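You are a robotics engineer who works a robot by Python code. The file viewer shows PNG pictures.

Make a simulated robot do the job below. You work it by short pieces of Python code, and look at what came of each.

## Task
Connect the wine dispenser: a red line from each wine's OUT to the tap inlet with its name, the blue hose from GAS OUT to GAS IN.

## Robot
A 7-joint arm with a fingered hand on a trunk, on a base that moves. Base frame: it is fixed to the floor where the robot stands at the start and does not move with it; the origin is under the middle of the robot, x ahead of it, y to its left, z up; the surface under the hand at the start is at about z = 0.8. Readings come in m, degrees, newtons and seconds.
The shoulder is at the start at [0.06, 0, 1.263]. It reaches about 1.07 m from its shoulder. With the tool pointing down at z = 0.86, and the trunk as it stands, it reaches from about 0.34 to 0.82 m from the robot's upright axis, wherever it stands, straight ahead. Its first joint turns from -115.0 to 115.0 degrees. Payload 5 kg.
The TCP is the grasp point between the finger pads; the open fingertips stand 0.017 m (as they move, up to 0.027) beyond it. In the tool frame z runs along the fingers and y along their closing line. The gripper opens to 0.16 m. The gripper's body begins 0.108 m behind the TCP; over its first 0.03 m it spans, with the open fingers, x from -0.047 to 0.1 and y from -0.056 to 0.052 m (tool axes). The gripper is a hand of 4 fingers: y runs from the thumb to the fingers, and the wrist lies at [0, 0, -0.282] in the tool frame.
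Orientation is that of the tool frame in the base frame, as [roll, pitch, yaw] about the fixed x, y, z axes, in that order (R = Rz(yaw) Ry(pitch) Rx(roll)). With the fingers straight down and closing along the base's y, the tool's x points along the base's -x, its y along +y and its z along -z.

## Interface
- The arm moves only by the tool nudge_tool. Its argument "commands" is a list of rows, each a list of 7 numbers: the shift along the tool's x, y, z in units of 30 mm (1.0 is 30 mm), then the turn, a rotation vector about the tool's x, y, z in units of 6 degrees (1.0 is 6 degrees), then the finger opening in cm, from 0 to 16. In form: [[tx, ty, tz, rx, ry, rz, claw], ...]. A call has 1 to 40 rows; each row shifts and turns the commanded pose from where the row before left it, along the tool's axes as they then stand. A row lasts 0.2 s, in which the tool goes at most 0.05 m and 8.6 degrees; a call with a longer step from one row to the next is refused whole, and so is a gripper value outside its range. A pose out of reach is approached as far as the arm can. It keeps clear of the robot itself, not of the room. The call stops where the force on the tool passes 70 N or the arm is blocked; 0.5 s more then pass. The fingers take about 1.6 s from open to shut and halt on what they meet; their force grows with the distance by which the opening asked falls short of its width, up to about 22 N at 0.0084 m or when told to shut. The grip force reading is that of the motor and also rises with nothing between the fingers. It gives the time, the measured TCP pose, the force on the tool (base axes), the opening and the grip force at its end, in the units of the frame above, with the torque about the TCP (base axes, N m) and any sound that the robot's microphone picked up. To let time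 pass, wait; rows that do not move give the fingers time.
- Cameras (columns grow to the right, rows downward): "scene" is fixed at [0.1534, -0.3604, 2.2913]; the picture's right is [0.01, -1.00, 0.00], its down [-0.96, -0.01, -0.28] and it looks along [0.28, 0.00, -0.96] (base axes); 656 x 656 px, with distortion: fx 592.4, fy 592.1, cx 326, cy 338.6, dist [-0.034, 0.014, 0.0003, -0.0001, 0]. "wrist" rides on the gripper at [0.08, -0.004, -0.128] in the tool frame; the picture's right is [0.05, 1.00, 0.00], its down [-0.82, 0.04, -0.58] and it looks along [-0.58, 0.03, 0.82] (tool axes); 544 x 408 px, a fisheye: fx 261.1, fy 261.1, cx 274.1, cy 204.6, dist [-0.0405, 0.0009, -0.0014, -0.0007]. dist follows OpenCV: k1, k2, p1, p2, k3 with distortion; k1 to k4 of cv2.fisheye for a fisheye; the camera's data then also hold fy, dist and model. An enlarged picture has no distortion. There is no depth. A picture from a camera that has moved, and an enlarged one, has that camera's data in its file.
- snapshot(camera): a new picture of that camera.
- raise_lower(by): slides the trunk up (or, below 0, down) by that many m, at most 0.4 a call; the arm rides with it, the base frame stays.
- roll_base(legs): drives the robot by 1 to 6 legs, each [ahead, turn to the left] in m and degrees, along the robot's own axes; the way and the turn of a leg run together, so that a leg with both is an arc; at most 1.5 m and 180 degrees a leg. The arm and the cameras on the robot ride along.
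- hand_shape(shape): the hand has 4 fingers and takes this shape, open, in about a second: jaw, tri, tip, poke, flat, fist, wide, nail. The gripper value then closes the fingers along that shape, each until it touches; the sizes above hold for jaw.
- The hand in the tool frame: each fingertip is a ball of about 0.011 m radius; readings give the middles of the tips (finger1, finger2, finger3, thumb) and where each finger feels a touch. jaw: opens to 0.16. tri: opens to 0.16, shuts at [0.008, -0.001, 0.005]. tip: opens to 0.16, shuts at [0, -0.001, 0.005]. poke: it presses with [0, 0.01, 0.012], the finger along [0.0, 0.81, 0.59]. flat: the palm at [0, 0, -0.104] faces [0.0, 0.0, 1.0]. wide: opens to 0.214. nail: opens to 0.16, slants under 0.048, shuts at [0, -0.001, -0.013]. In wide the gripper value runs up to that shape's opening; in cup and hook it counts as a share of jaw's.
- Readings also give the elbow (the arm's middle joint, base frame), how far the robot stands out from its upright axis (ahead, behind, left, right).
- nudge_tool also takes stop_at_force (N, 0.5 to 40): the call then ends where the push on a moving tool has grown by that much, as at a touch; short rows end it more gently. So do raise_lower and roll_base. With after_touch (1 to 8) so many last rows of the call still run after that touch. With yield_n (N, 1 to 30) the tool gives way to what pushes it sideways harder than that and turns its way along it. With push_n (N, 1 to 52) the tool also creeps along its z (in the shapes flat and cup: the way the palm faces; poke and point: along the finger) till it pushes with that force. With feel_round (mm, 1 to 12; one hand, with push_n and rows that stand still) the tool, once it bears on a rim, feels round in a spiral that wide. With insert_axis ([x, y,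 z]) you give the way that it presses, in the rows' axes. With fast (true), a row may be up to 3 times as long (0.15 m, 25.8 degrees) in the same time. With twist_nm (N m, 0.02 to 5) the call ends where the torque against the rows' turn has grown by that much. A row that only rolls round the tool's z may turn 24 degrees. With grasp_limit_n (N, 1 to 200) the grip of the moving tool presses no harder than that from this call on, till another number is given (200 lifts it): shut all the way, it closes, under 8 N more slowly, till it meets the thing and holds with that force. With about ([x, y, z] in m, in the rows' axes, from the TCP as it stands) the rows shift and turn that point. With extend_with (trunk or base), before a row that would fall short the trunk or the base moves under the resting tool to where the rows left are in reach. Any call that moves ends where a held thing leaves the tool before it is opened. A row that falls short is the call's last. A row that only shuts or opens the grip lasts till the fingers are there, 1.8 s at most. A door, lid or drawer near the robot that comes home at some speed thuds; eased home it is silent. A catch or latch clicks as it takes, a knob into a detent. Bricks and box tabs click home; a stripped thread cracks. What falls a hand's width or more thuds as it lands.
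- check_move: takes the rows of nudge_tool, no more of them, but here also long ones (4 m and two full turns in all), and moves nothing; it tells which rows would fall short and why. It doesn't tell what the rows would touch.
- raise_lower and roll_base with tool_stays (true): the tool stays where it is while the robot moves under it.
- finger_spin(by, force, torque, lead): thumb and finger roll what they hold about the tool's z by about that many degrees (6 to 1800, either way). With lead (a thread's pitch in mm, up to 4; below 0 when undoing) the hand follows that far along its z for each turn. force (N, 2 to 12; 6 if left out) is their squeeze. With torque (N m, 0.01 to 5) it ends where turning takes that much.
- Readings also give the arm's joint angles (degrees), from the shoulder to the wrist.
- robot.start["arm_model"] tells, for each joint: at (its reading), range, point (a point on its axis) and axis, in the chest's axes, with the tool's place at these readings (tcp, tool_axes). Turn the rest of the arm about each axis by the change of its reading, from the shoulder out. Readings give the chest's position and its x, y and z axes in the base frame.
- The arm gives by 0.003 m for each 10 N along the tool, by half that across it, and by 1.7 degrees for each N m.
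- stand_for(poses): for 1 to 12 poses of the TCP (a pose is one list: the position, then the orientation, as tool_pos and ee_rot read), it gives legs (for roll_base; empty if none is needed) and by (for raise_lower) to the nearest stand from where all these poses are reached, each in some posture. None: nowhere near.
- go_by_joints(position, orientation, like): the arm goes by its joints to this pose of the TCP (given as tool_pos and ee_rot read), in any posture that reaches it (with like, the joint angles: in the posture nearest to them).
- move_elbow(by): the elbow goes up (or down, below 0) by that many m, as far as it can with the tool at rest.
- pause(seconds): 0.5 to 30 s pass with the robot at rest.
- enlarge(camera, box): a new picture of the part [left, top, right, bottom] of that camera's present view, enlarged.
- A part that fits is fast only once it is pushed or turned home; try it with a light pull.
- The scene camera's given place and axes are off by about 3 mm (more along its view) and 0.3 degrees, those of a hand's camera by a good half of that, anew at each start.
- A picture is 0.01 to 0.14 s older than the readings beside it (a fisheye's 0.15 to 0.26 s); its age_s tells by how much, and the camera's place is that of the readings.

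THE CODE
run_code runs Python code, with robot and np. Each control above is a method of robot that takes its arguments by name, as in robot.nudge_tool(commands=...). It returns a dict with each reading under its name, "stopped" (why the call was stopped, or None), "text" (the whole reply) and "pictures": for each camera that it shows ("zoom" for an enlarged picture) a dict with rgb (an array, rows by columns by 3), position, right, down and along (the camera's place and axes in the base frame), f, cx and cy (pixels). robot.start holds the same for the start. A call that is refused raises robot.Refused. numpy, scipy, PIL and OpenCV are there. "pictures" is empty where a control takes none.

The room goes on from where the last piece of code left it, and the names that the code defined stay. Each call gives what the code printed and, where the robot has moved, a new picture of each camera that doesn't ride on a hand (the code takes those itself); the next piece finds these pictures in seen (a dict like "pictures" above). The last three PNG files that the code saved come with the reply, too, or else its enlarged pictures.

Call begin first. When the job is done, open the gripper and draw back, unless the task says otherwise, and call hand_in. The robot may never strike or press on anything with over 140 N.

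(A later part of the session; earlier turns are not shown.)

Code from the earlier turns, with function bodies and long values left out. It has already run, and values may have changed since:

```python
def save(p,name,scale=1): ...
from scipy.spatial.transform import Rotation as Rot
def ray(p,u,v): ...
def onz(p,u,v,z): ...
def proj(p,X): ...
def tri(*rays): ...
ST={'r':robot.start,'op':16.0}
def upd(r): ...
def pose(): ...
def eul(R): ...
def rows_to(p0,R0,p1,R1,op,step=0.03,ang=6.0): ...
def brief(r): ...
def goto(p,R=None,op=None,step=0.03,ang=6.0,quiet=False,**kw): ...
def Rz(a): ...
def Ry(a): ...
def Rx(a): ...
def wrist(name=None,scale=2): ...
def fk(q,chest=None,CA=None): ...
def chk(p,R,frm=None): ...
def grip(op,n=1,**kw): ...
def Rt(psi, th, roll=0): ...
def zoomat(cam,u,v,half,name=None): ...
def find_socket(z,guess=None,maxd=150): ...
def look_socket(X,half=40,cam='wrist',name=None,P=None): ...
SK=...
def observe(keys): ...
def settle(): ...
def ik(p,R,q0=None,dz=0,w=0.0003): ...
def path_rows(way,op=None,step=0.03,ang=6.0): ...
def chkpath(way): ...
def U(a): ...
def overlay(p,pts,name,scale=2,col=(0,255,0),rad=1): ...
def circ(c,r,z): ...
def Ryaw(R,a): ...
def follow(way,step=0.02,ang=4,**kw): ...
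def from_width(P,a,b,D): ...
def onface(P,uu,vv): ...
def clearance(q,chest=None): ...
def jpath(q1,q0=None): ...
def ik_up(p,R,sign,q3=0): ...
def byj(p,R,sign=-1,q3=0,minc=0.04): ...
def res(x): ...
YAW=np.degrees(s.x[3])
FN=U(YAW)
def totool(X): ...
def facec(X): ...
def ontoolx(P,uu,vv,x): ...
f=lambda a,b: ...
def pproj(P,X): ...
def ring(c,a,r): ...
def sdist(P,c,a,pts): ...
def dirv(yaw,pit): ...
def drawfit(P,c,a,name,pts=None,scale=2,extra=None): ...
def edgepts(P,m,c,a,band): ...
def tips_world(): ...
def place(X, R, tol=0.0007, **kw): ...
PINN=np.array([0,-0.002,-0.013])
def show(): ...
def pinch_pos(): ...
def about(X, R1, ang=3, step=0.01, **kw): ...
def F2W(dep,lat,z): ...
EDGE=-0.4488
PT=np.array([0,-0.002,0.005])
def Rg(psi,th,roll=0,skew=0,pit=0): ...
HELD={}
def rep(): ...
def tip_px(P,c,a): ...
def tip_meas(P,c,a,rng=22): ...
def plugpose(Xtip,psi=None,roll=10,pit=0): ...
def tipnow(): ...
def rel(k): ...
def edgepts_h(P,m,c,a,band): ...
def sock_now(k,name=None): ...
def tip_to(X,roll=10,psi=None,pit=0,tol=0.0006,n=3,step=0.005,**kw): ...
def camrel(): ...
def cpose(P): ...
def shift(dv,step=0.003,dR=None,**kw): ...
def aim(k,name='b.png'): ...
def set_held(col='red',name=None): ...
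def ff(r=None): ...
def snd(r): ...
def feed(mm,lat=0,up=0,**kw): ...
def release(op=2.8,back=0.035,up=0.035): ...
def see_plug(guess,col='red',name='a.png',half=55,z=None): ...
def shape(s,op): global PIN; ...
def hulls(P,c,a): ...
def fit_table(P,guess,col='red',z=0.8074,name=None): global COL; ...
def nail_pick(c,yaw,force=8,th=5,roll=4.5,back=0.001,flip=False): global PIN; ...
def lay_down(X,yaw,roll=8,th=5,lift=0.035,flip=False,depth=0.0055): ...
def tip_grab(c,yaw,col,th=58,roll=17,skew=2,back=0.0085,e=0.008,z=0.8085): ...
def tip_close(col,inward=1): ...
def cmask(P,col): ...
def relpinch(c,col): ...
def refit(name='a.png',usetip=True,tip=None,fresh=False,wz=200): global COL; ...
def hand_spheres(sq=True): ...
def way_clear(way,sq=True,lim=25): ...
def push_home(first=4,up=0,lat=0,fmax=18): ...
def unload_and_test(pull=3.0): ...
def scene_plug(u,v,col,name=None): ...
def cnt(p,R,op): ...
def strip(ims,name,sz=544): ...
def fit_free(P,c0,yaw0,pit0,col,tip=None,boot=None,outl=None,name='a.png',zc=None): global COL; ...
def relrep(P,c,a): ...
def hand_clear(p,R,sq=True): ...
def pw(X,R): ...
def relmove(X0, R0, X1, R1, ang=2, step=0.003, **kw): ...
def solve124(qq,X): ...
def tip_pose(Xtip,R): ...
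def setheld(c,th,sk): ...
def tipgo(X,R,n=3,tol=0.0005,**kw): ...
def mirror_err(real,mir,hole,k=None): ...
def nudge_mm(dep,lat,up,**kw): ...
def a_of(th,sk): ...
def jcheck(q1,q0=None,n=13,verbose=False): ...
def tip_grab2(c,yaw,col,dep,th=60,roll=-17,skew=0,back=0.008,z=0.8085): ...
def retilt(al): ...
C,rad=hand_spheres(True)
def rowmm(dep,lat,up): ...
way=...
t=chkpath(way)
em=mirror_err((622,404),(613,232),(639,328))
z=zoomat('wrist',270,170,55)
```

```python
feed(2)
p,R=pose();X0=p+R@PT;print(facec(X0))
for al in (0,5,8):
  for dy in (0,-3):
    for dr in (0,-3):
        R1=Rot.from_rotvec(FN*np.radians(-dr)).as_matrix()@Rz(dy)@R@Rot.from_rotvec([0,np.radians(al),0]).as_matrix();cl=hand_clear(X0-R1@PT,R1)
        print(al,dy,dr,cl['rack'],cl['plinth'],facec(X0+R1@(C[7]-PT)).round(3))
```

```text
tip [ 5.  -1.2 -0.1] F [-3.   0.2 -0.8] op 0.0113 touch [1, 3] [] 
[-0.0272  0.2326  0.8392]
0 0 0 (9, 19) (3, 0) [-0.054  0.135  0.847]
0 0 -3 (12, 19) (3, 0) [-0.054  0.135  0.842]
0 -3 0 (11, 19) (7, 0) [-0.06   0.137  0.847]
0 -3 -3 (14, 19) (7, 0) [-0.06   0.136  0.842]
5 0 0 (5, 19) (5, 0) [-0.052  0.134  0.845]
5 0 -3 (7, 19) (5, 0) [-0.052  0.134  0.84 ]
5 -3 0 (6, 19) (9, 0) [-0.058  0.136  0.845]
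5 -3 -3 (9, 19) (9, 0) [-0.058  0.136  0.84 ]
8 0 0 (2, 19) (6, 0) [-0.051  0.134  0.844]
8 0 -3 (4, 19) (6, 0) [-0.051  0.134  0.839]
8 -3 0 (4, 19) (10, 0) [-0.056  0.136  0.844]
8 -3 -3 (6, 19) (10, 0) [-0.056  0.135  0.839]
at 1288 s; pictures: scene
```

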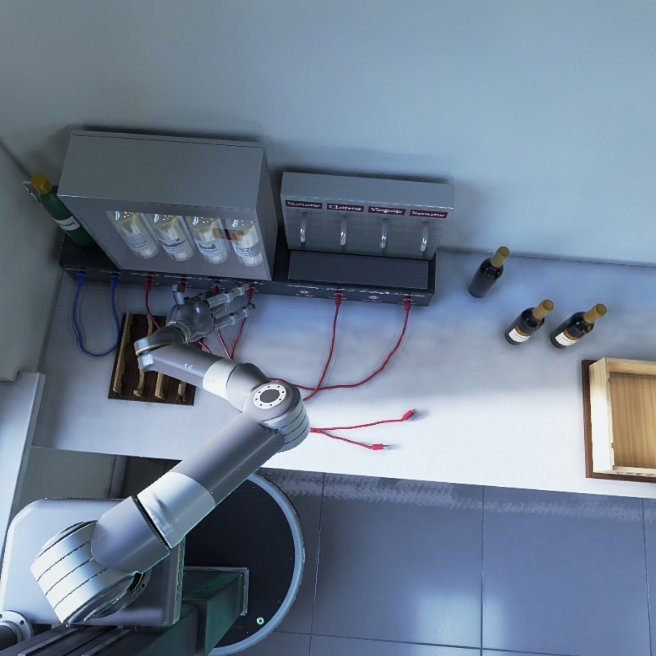

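```python
p,R=pose();X0=p+R@PT
R1=Rz(-3)@R@Rot.from_rotvec([0,np.radians(7),0]).as_matrix();Q=R.T@R1
relmove(X0,R,X0,R1,ang=2)
HELD['c']=PT+Q.T@(HELD['c']-PT);HELD['a']=Q.T@HELD['a'];rep();print(ff())
f=ff()
nudge_mm(0.3,float(np.clip(f[1]*0.5,-1,1)),float(np.clip(f[2]*0.4,-1,1)))
ok=push_home(first=2,fmax=22);print(ok);show()
```

```text
pinch [-0.0275  0.2319  0.8396] None
  tips [[0.689, -0.1566, 0.8905], [0.6855, -0.0853, 0.8442], [0.6518, -0.1642, 0.8447], [0.6886, -0.0547, 0.8365]] 
  touch [None, [-0.0001, 0.0075, 0.005], None, [0.0, -0.0071, 0.004]] F [-1.69, 1.55, -2.1] T [-0.01, 0.11, 0.03] op 0.0112 gf 22.4
held c [ 2.4221  0.171  13.8237] theta 52.2 skew 6.1 pinch depth mm 21.8 spare behind front mm 4.2
[-1.8  1.4 -2.1]
F [-2.7  0.9 -2.1] op 0.0112 gf 22.2 touch [1, 3] [] 
tip [ 6.9 -2.3 -3.3] F [-4.8 -0.2 -1.4] op 0.0112 touch [1, 3] [] 
tip [ 8.9 -0.8 -2. ] F [-6.3 -0.5 -1.8] op 0.0112 touch [1, 3] [] 
tip [10.2 -1.  -2.6] F [-8.1  0.2 -2.3] op 0.0112 touch [1, 3] [] 
tip [10.1 -1.  -1.9] F [-10.6  -0.9  -2.3] op 0.0112 touch [1, 3] [] 
tip [11.3 -0.8 -2.3] F [-12.8  -0.4  -1.7] op 0.0112 touch [1, 3] [] 
tip [15.3 -1.  -1.6] F [-11.1   0.1  -1.7] op 0.0112 touch [1, 3] ['heard: snap'] 
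tip [16.3 -0.3 -1.6] F [-11.7   0.5  -2. ] op 0.0112 touch [1, 3] [] 
True
  tips [[0.6979, -0.1568, 0.8888], [0.6945, -0.0854, 0.8426], [0.6597, -0.1657, 0.8443], [0.6971, -0.0561, 0.8354]] 
  touch [None, [0.0, 0.0081, 0.0053], None, [-0.0003, -0.0068, 0.0032]] F [-11.69, 1.26, -2.0] T [-0.03, 0.1, -0.13] op 0.0112 gf 21.9
at 1297 s; pictures: scene, a.png
```

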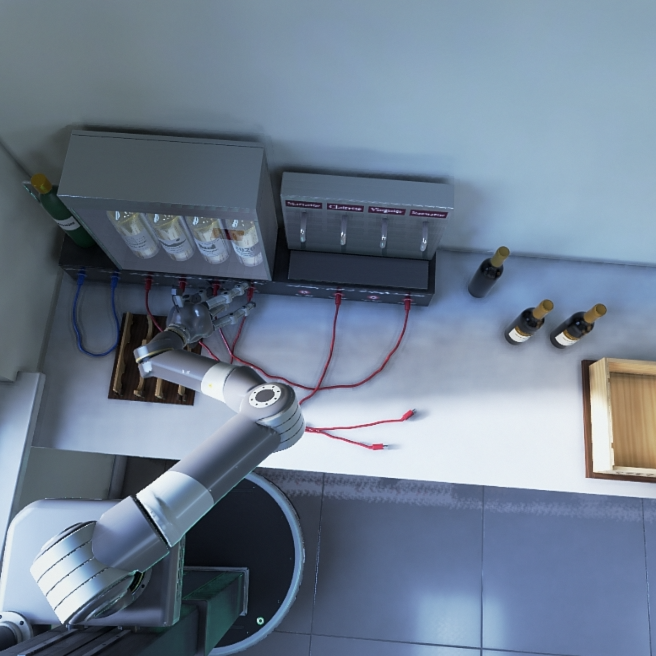

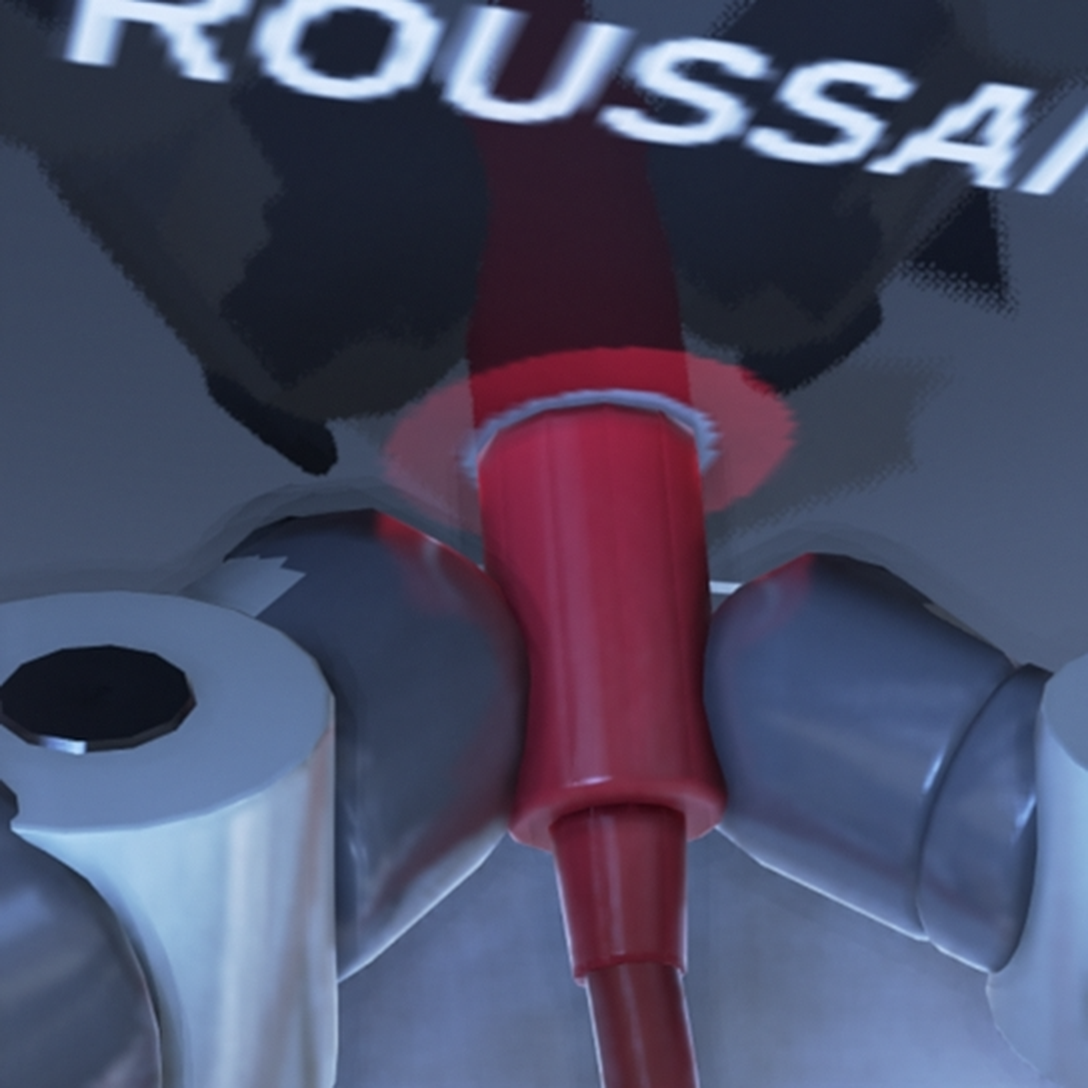

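```python
unload_and_test()
grip(1.7);grip(2.2)
shift(-FN*0.006+[0,0,0.022],step=0.006);show()
shift(-FN*0.025+[0,0,0.04],step=0.01);settle();show()
wrist('w.png')
p,R=pose()
way=[(p-FN*0.05+[0,0,0.04],R),pw(F2W(-0.16,0.36,0.98),Rt(0,25,8))]
print(way_clear(way,False));t=chkpath(way);print(t)
if 'every row' in t:
    follow(way,step=0.025,ang=5);print(ST['r']['elbow'])
    r=upd(robot.move_elbow(by=0.25));print(r['elbow'],r['joint angles'])
    z=zoomat('scene',300,360,135);save(z,'b.png',1.6)
```

```text
tip [14.2 -0.3 -1.9] F [-6.4 -0.2 -2.2] op 0.0112 touch [1, 3] [] 
tip [14.9 -1.5 -0.5] F [ 0.1  0.4 -2.4] op 0.0108 touch [1, 3] [] 
tip [15.5 -1.  -1.1] F [ 3.3  1.  -0.9] op 0.0104 touch [1, 3] [] 
tip [15.5 -1.  -1.3] F [ 2.4  0.7 -0.3] op 0.0104 touch [1, 3] [] 
t=1301.7 pos=[0.6912, -0.0679, 0.8413] rot=[152.1, -51.6, 11.9] F=[0.6, 0.7, -0.6] op=0.0197 gf=0.0 stop=None [[0.0301, 0.1231, -0.0154], [-0.0002, 0.0204, 0.0058], [-0.0297, 0.125, -0.0155], [0.0006, -0.0219, 0.0043]]
t=1302.2 pos=[0.6913, -0.0678, 0.8413] rot=[152.1, -51.6, 11.9] F=[-0.2, -0.9, -0.1] op=0.0222 gf=0.0 stop=None [[0.0301, 0.1231, -0.0154], [0.0004, 0.0198, 0.0061], [-0.0297, 0.125, -0.0155], [-0.0001, -0.023, 0.0042]]
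  tips [[0.6707, -0.1748, 0.9336], [0.6874, -0.0882, 0.8686], [0.6339, -0.1843, 0.8874], [0.6932, -0.0462, 0.8562]] 
  touch None F [-0.3, 0.3, -0.1] T [-0.04, 0.03, 0.04] op 0.0226 gf 0.1
  tips [[0.6462, -0.174, 0.9719], [0.6631, -0.0874, 0.9068], [0.6095, -0.1834, 0.9257], [0.669, -0.0455, 0.8944]] 
  touch None F [0.28, -0.16, 0.26] T [-0.03, -0.01, -0.03] op 0.0226 gf 0.0
{}
5 rows: every row is in reach
t=1307.7 pos=[0.5615, 0.0654, 0.9856] rot=[171.1, -24.6, 4.1] F=[0.8, -0.1, -0.6] op=0.0226 gf=0.0 stop=None [50.7, 94.7, 76.5, 128.8, 84.3, -103.8, 22.6]
[0.3329, -0.27, 1.3028]
[0.3639, -0.1236, 1.5487] [28.1, 53.3, 46.7, 128.8, 78.6, -53.9, 30.5]
at 1310 s; pictures: scene, a.png, w.png, b.png
```

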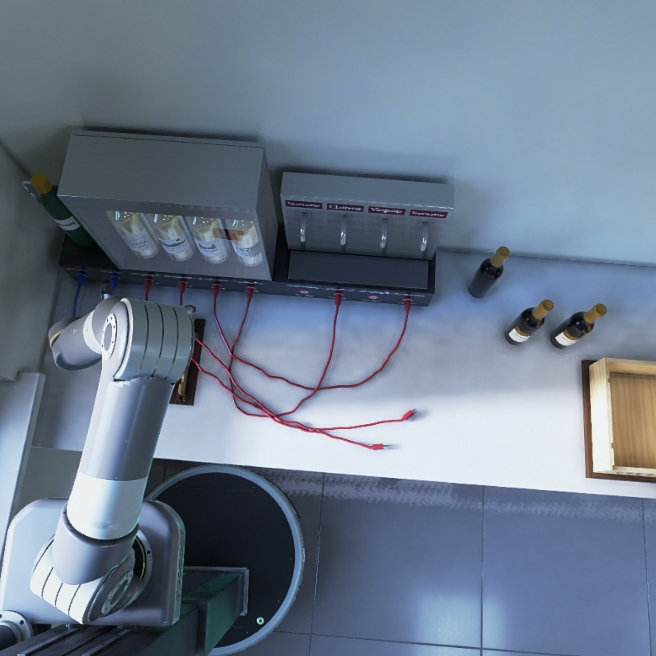

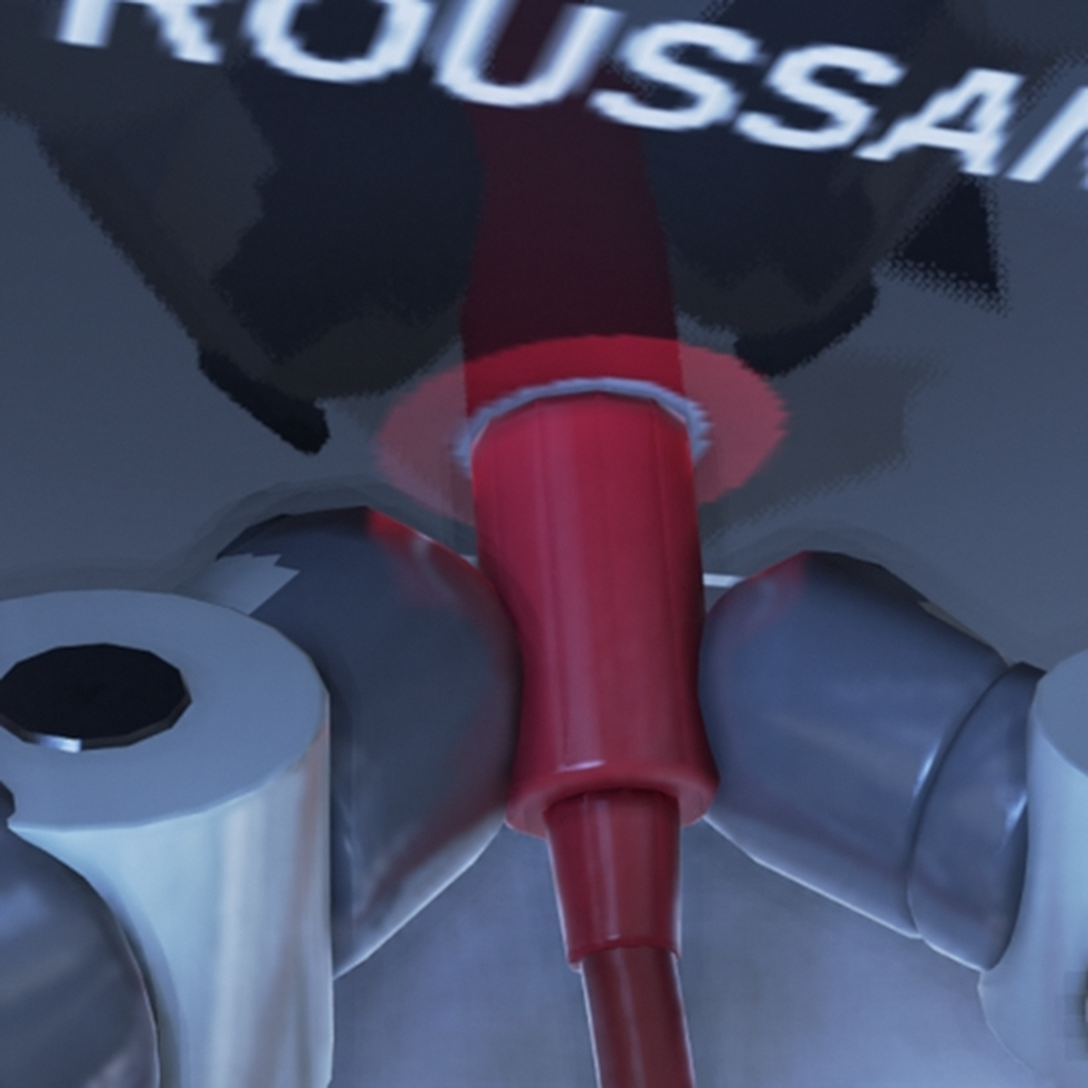

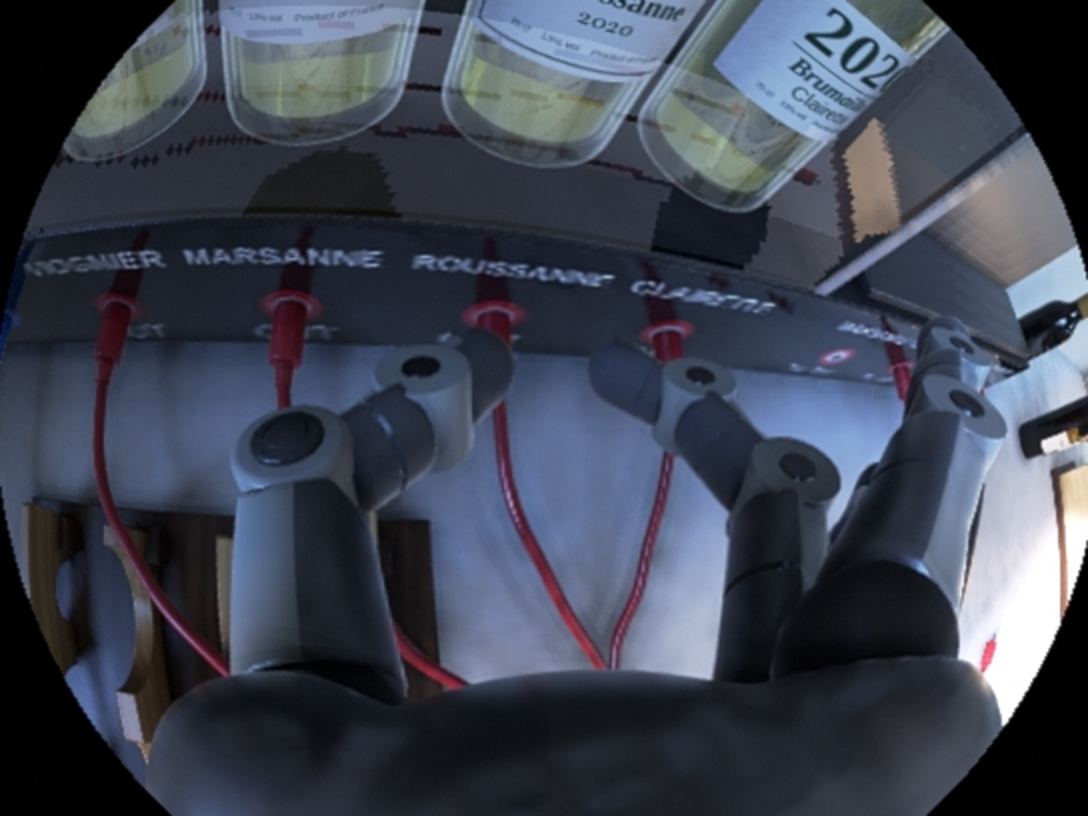

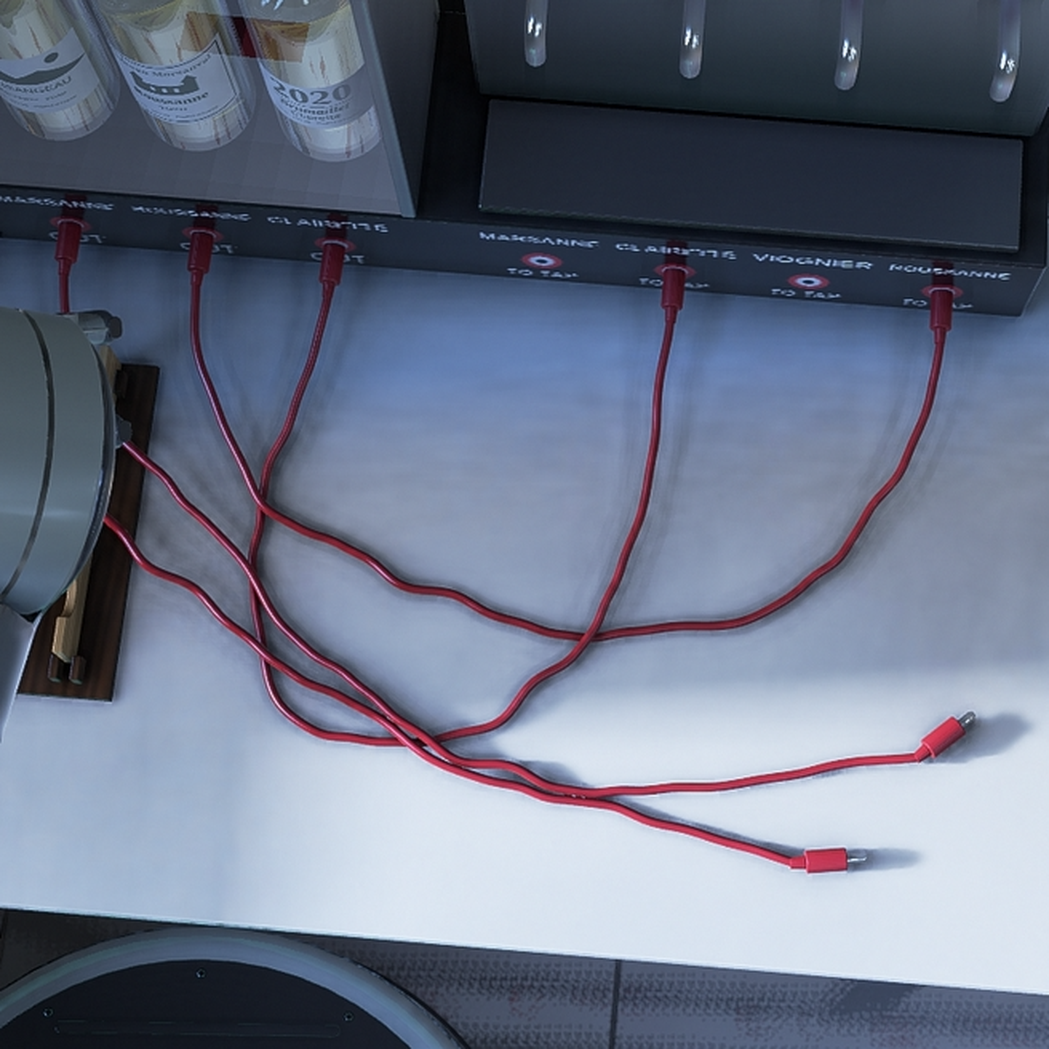

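```python
z=zoomat('scene',262,408,36);save(z,'a.png',1.3)
z=zoomat('scene',305,428,30);save(z,'b.png',1.3)
cM,yM,_=scene_plug(407,415,'red');cV,yV,_=scene_plug(378,446,'red')
print(ST['r']['chest position'])
PIN=PT.copy()
for lat in (-0.08,-0.15,-0.22):
    p,R=pw(F2W(-0.4435,lat,0.8075),Rg(-102,60,-17,4))
    for sg in (-1,1):
        q,e=ik_up(p,R,sg,0);print(lat,sg,p.round(3),q,e)
print(robot.start['arm_model'])
```

```text
scene plug [ 0.387  -0.5634  0.8075] -52.2 [-0.2947 -0.2812  0.8075]
scene plug [ 0.3069 -0.4863  0.8075] -85.1 [-0.3798 -0.2096  0.8075]
[-0.0001, -0.0005, 1.34]
-0.08 -1 [ 0.251 -0.348  0.809] [ 26.  88.   0. 120.  84. -86. 162.] 0.0
-0.08 1 [ 0.251 -0.348  0.809] [  26.   88.   -0.  120. -146.   86.  -68.] 0.0
-0.15 -1 [ 0.246 -0.418  0.809] [ 39.  86.   0. 116.  75. -88. 155.] 0.0
-0.15 1 [ 0.246 -0.418  0.809] [  39.   86.   -0.  116. -156.   87.  -76.] 0.0
-0.22 -1 [ 0.241 -0.488  0.809] [ 50.  84.   0. 111.  66. -85. 146.] 0.0
-0.22 1 [ 0.241 -0.488  0.809] [  42.   85.   -6.  111. -158.   79.  -75.] 0.0
{'at': [-45.46, -12.99, -2.7, 112.7, -29.75, 96.22, -76.21], 'range': [[-112.0, 112.0], [-18.0, 155.0], [-147.0, 147.0], [2.0, 147.0], [-164.0, 164.0], [-164.0, 164.0], [-172.0, 172.0]], 'point': [[0.06, -0.0001, -0.0999], [0.06, -0.0001, 0.0001], [0.0417, -0.0187, 0.1132], [0.0273, -0.036, 0.3859], [0.1233, 0.0527, 0.4036], [0.3162, 0.2321, 0.3585], [0.3162, 0.2322, 0.2885]], 'axis': [[0.0, 0.0001, -1.0], [-0.7127, 0.7014, 0.0001], [-0.1576, -0.1603, 0.9744], [-0.6798, 0.7333, 0.0107], [0.7216, 0.6714, -0.1689], [-0.2064, 0.841, -0.5], [-0.0002, 0.0001, -1.0]], 'slides': [False, False, False, False, False, False, False], 'tcp': [0.3161, 0.2322, 0.0768], 'tool_axes': [[-1.0, 0.0, 0.0002], [0.0, 1.0, 0.0001], [-0.0002, 0.0001, -1.0]]}
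at 1310 s; pictures: a.png, b.png
```

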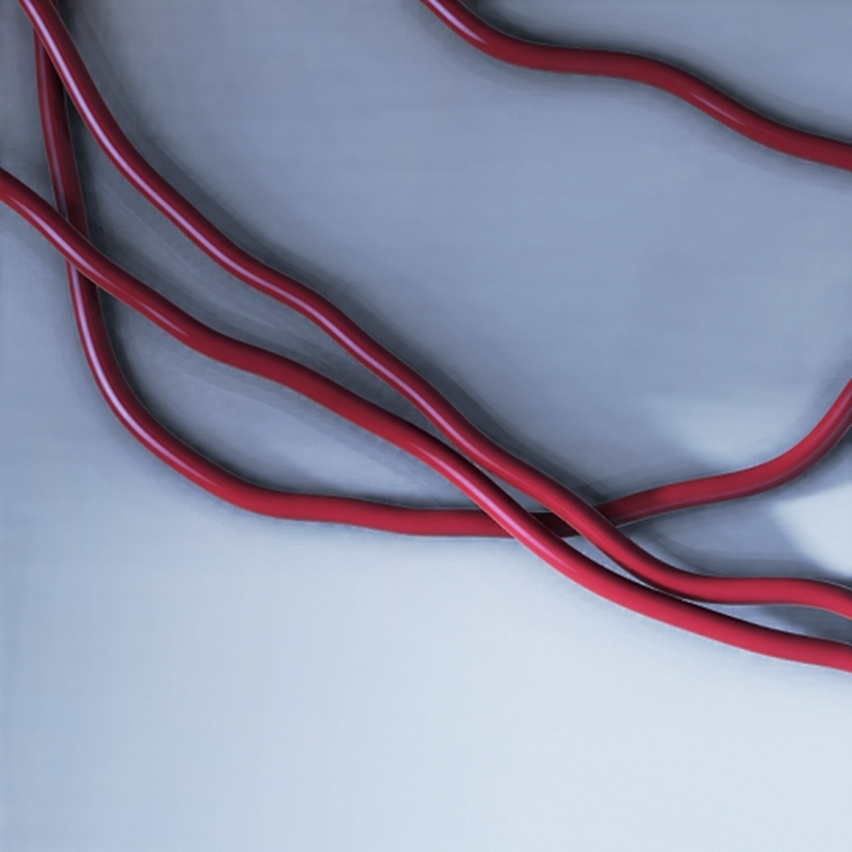

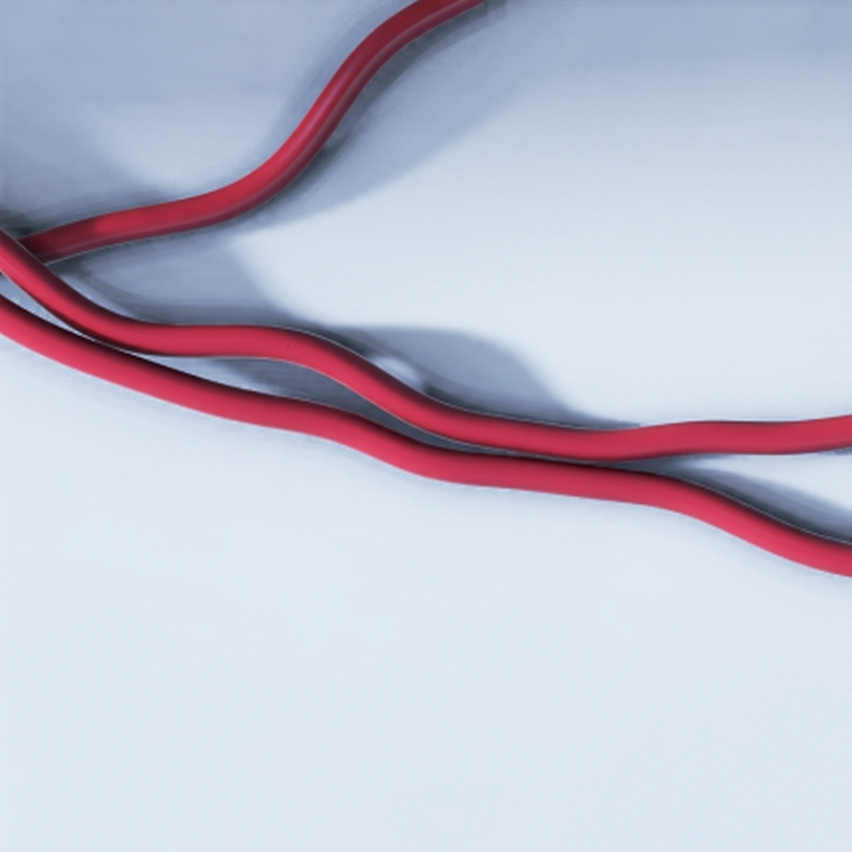

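```python
z=zoomat('scene',300,360,135)
pts=[(196,282,.838),(194,330,.833),(205,380,.825),(230,445,.812),(262,505,.808),(300,530,.804),(345,548,.803),(395,585,.803),(450,593,.803),(500,618,.803),(560,634,.803),(600,637,.803),(660,629,.803),(730,625,.803),(780,603,.803),(835,563,.803),(875,500,.805),(905,460,.812),(930,395,.826),(941,340,.838)]
Xs=np.array([onz(z,u/1.6,v/1.6,h) for u,v,h in pts]);print(np.linalg.norm(np.diff(Xs,axis=0),axis=1).sum());print(np.array([facec(x) for x in Xs]).round(3)[:,:2].tolist())
pv=[(105,520,.835),(140,560,.815),(195,590,.804),(262,655,.808),(320,690,.803),(380,715,.805),(440,765,.805),(500,785,.803),(550,800,.803),(610,805,.803),(660,826,.803),(720,836,.803),(793,862,.807)]
Xs=np.array([onz(z,u/1.6,v/1.6,h) for u,v,h in pv]);print(np.linalg.norm(np.diff(Xs,axis=0),axis=1).sum());print(np.array([facec(x) for x in Xs]).round(3)[:,:2].tolist())
PIN=PINN.copy()
for lat in (-0.08,-0.15,-0.22):
    p,R=pw(F2W(-0.437,lat,0.815),Rt(-102,5,3))
    for sg in (-1,1):
        q,e=ik_up(p,R,sg,0);print(lat,sg,p.round(3),q,e)
PIN=PT.copy();print(ST['r']['joint angles'])
```

```text
0.7459831435925294
[[-0.032, 0.238], [-0.064, 0.236], [-0.096, 0.225], [-0.137, 0.205], [-0.175, 0.18], [-0.189, 0.153], [-0.199, 0.122], [-0.222, 0.086], [-0.224, 0.049], [-0.238, 0.014], [-0.246, -0.027], [-0.246, -0.053], [-0.237, -0.092], [-0.231, -0.138], [-0.213, -0.17], [-0.183, -0.205], [-0.138, -0.229], [-0.111, -0.247], [-0.068, -0.26], [-0.033, -0.264]]
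0.5190091645522072
[[-0.2, 0.276], [-0.221, 0.254], [-0.236, 0.217], [-0.276, 0.167], [-0.295, 0.127], [-0.309, 0.086], [-0.338, 0.043], [-0.348, 0.003], [-0.355, -0.03], [-0.355, -0.069], [-0.366, -0.102], [-0.369, -0.141], [-0.382, -0.188]]
-0.08 -1 [ 0.256 -0.354  0.802] [ 57.  64.   0. 118.  67.  -7.  71.] 0.0
-0.08 1 [ 0.256 -0.354  0.802] [  57.   64.    0.  117. -116.    7. -113.] 0.0
-0.15 -1 [ 0.251 -0.424  0.802] [ 64.  65.   2. 108. 125. -10.   8.] 0.0001
-0.15 1 [ 0.251 -0.424  0.802] [ 62.  65.  -1. 108. -46.   8. 172.] 0.0
-0.22 -1 [ 0.246 -0.493  0.802] [ 67.  68.   1.  97. 159. -16. -27.] 0.0
-0.22 1 [ 0.246 -0.493  0.802] [ 66.  68.  -0.  97. -27.  16. 143.] 0.0
[28.1, 53.3, 46.7, 128.8, 78.6, -53.9, 30.5]
at 1310 s; pictures: 1833_zoom.png
```

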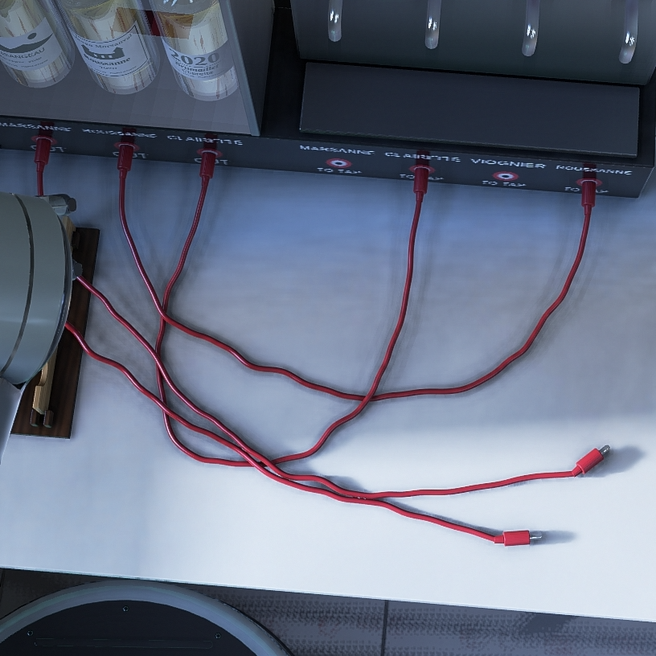

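```python
way=[pw(F2W(-0.25,0.1,0.96),Rt(-35,12,6)),pw(np.array([cV[0],cV[1],0.92]),Rt(-85,4,5.5))]
print(way_clear(way,False));t=chkpath(way);print(t)
if 'every row' in t:
    follow(way,step=0.03,ang=5);shape('nail',2.6)
    place(np.array([cV[0],cV[1],0.855]),Rt(yV,4,5.5),tol=0.002)
    print(ST['r']['elbow'],ST['r']['joint angles']);wrist('w.png');c,yaw,e=see_plug(cV,'red')
```

```text
{}
11 rows: every row is in reach
t=1315.0 pos=[0.3058, -0.4855, 0.924] rot=[174.8, -3.8, -84.5] F=[-0.1, 0.3, -0.3] op=0.0229 gf=0.0 stop=None [84.6, 58.5, 31.3, 101.8, 131.4, -44.3, -8.2]
pinch [ 0.3068 -0.4862  0.8537] err [-0.1  0.2 -1.3] t=1319.9 pos=[0.3036, -0.4873, 0.841] rot=[174.2, -3.8, -84.9] F=[0.0, 0.1, -0.4] op=0.0257 gf=0.0 stop=None
[0.1388, -0.3656, 1.4488] [80.9, 68.3, 26.4, 95.8, 124.3, -39.8, -4.7]
plug [ 0.3035 -0.4918  0.8056] -85.0 0.6 face [-0.3829 -0.2153  0.8056]
at 1320 s; pictures: scene, w.png, a.png
```

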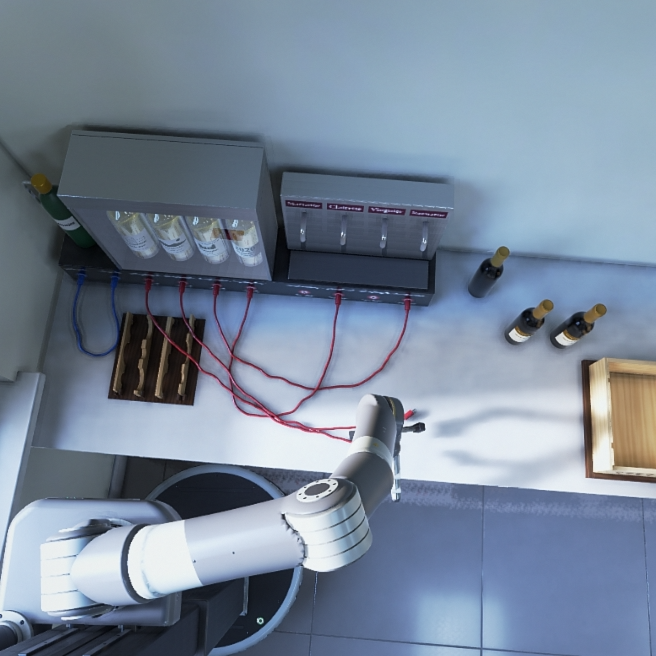

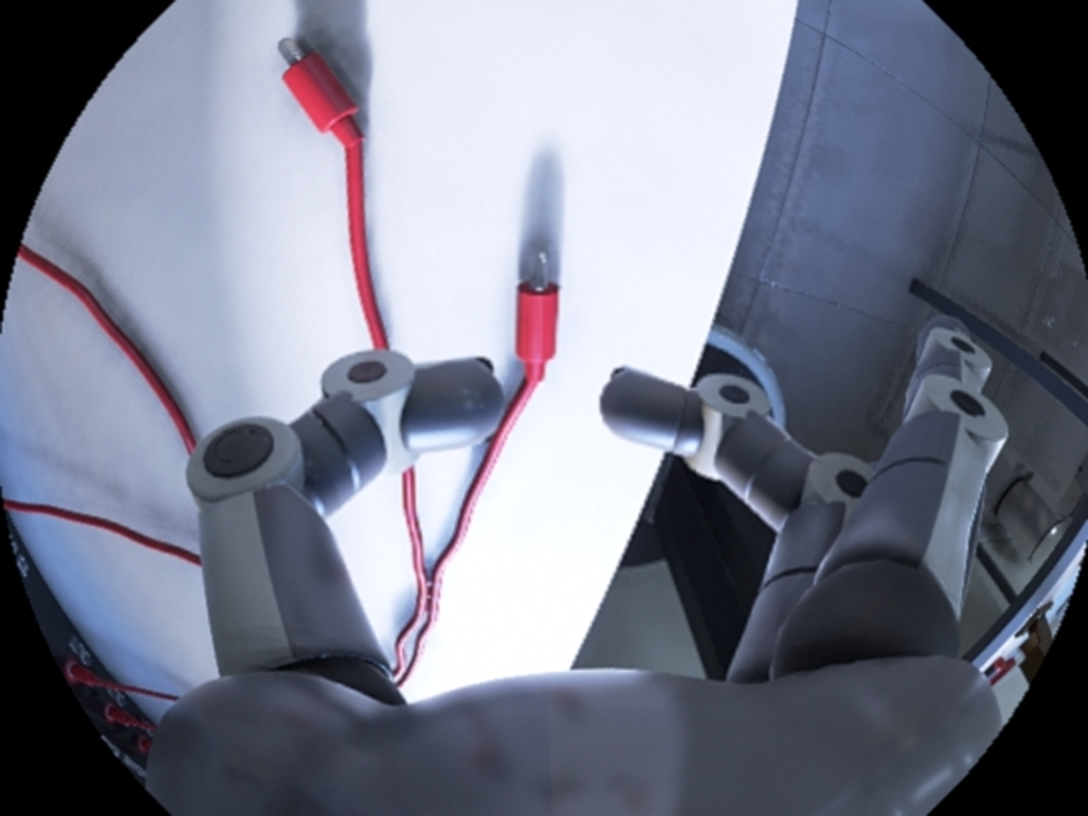

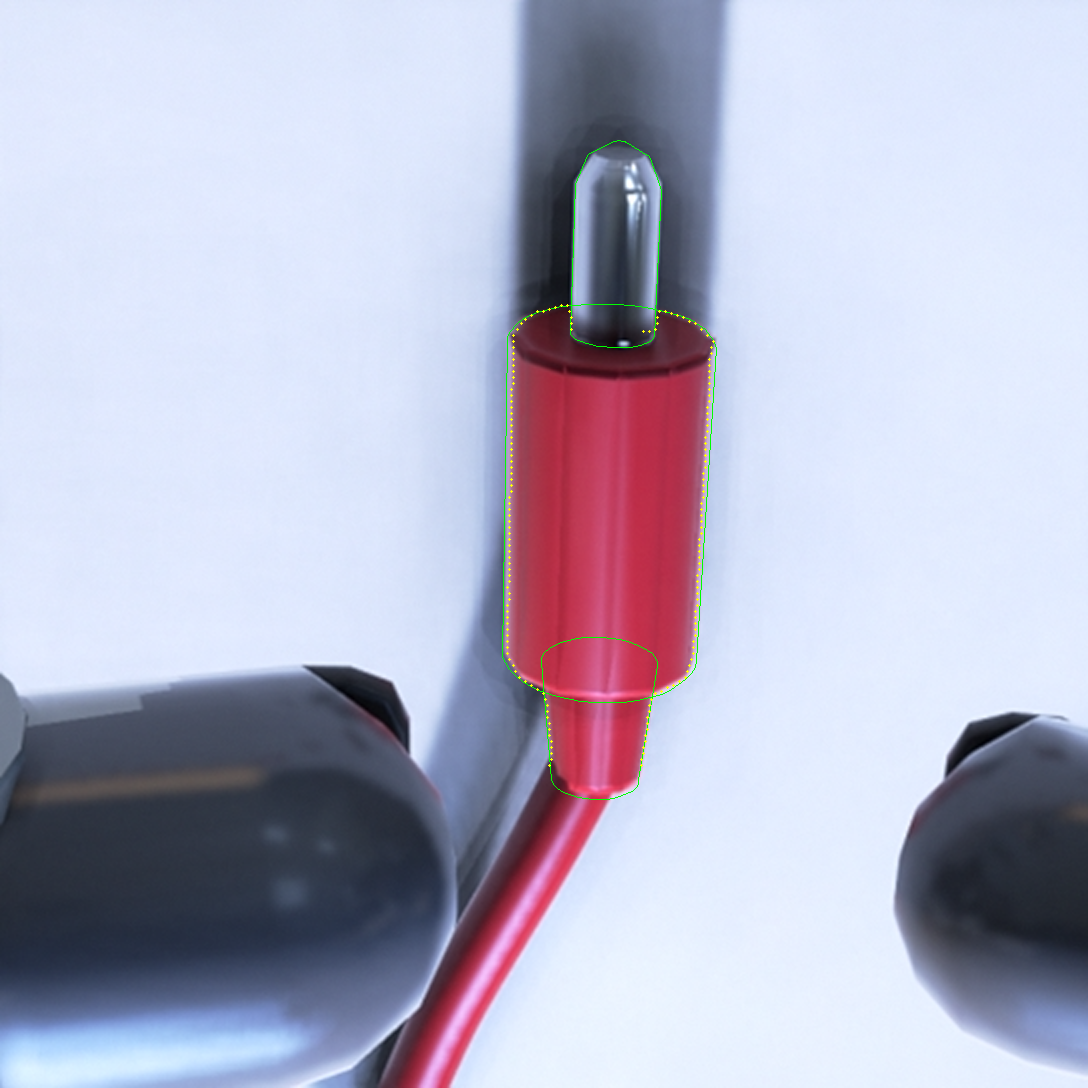

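```python
ok=nail_pick(c,yaw,force=15,th=3,roll=4,back=0.001);print(ok)
if ok:
    way=[pw(F2W(-0.42,-0.195,0.832),Rt(-95,4,3)),pw(F2W(-0.455,-0.172,0.83),Rt(-102,4,3)),pw(F2W(EDGE+0.012,-0.183,0.828),Rt(-102,4,3))]
    t=chkpath(way);print(t)
    if 'every row' in t:
        follow(way,step=0.012,ang=4,stop_at_force=4);upd(robot.pause(seconds=1));show();wrist('w.png')
```

```text
pinch [ 0.3029 -0.4929  0.8172] err [-0.5 -2.2  0.2] t=1322.5 pos=[0.3001, -0.4938, 0.8044] rot=[176.1, -2.8, -85.0] F=[-0.5, -0.3, 1.3] op=0.0257 gf=0.1 stop=None
  tips [[0.196, -0.5297, 0.8099], [0.2867, -0.4923, 0.812], [0.1928, -0.4709, 0.8066], [0.3193, -0.4901, 0.8125]] 
  touch [None, [0.0002, 0.0054, -0.0097], None, [-0.0007, -0.0126, -0.0077]] F [0.28, -0.18, 2.26] T [0.0, -0.04, 0.0] op 0.0096 gf 4.5
  tips [[0.2037, -0.5323, 0.8198], [0.2882, -0.4949, 0.8267], [0.2009, -0.4727, 0.8154], [0.3177, -0.492, 0.8261]] 
  touch [None, [0.0, 0.0049, -0.0102], None, [-0.0013, -0.0094, -0.011]] F [-0.41, 0.38, -0.21] T [0.01, 0.05, 0.05] op 0.0076 gf 14.9
True
3 rows: every row is in reach
t=1332.7 pos=[0.2511, -0.4551, 0.8161] rot=[176.6, -3.9, -101.5] F=[-0.5, -0.6, -0.1] op=0.0067 gf=14.6 stop=None [79.5, 66.5, 17.3, 103.6, 118.8, -26.0, 11.3]
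  tips [[0.1518, -0.4659, 0.8191], [0.2404, -0.4528, 0.8287], [0.1643, -0.4069, 0.8159], [0.2695, -0.4583, 0.8284]] 
  touch [None, [0.0007, 0.0053, -0.0098], None, [-0.001, -0.0086, -0.0109]] F [0.04, -0.49, -0.16] T [0.01, -0.01, 0.01] op 0.0067 gf 14.9
at 1334 s; pictures: scene, w.png
```

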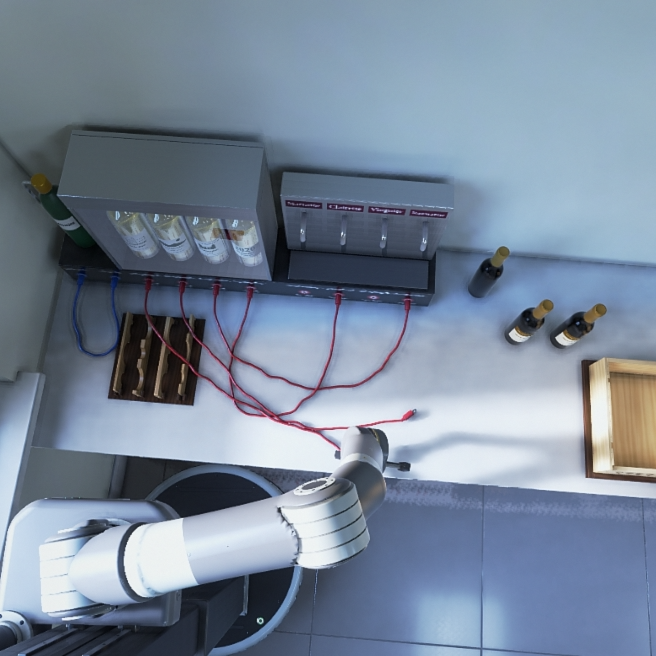

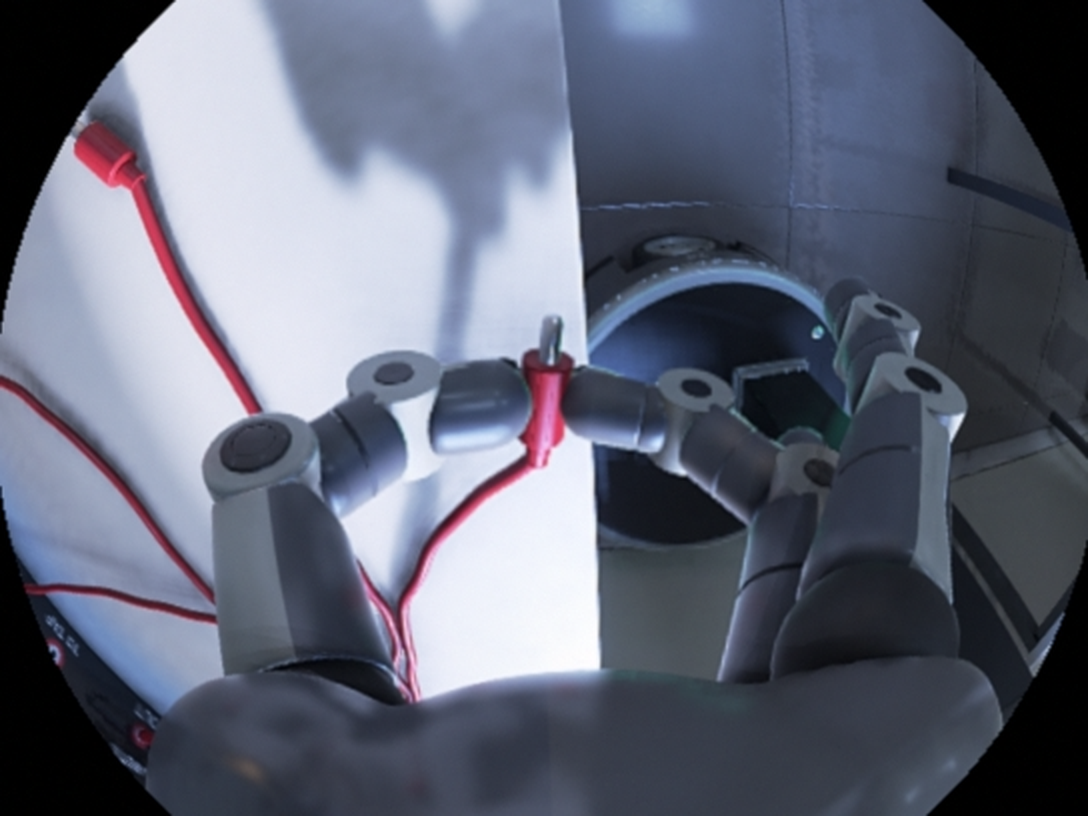

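```python
way=[pw(F2W(EDGE+0.013,-0.205,0.826),Rt(-104,4,3))]
follow(way,step=0.012,ang=4,stop_at_force=3);upd(robot.pause(seconds=1));show();wrist('w.png')
z=zoomat('wrist',272,205,55);save(z,'a.png',1.5)
```

```text
t=1335.1 pos=[0.2487, -0.4796, 0.8121] rot=[177.4, -4.2, -104.0] F=[-0.6, 0.3, 0.5] op=0.0066 gf=15.1 stop=None [82.0, 68.2, 18.8, 99.8, 121.7, -27.8, 8.9]
  tips [[0.1489, -0.4863, 0.8141], [0.2378, -0.4767, 0.8247], [0.1639, -0.4279, 0.8106], [0.2667, -0.4835, 0.8248]] 
  touch [None, [0.0006, 0.005, -0.0102], None, [-0.0011, -0.0087, -0.0108]] F [0.43, 0.33, -0.02] T [0.03, 0.0, 0.01] op 0.0066 gf 15.2
at 1336 s; pictures: scene, w.png, a.png
```

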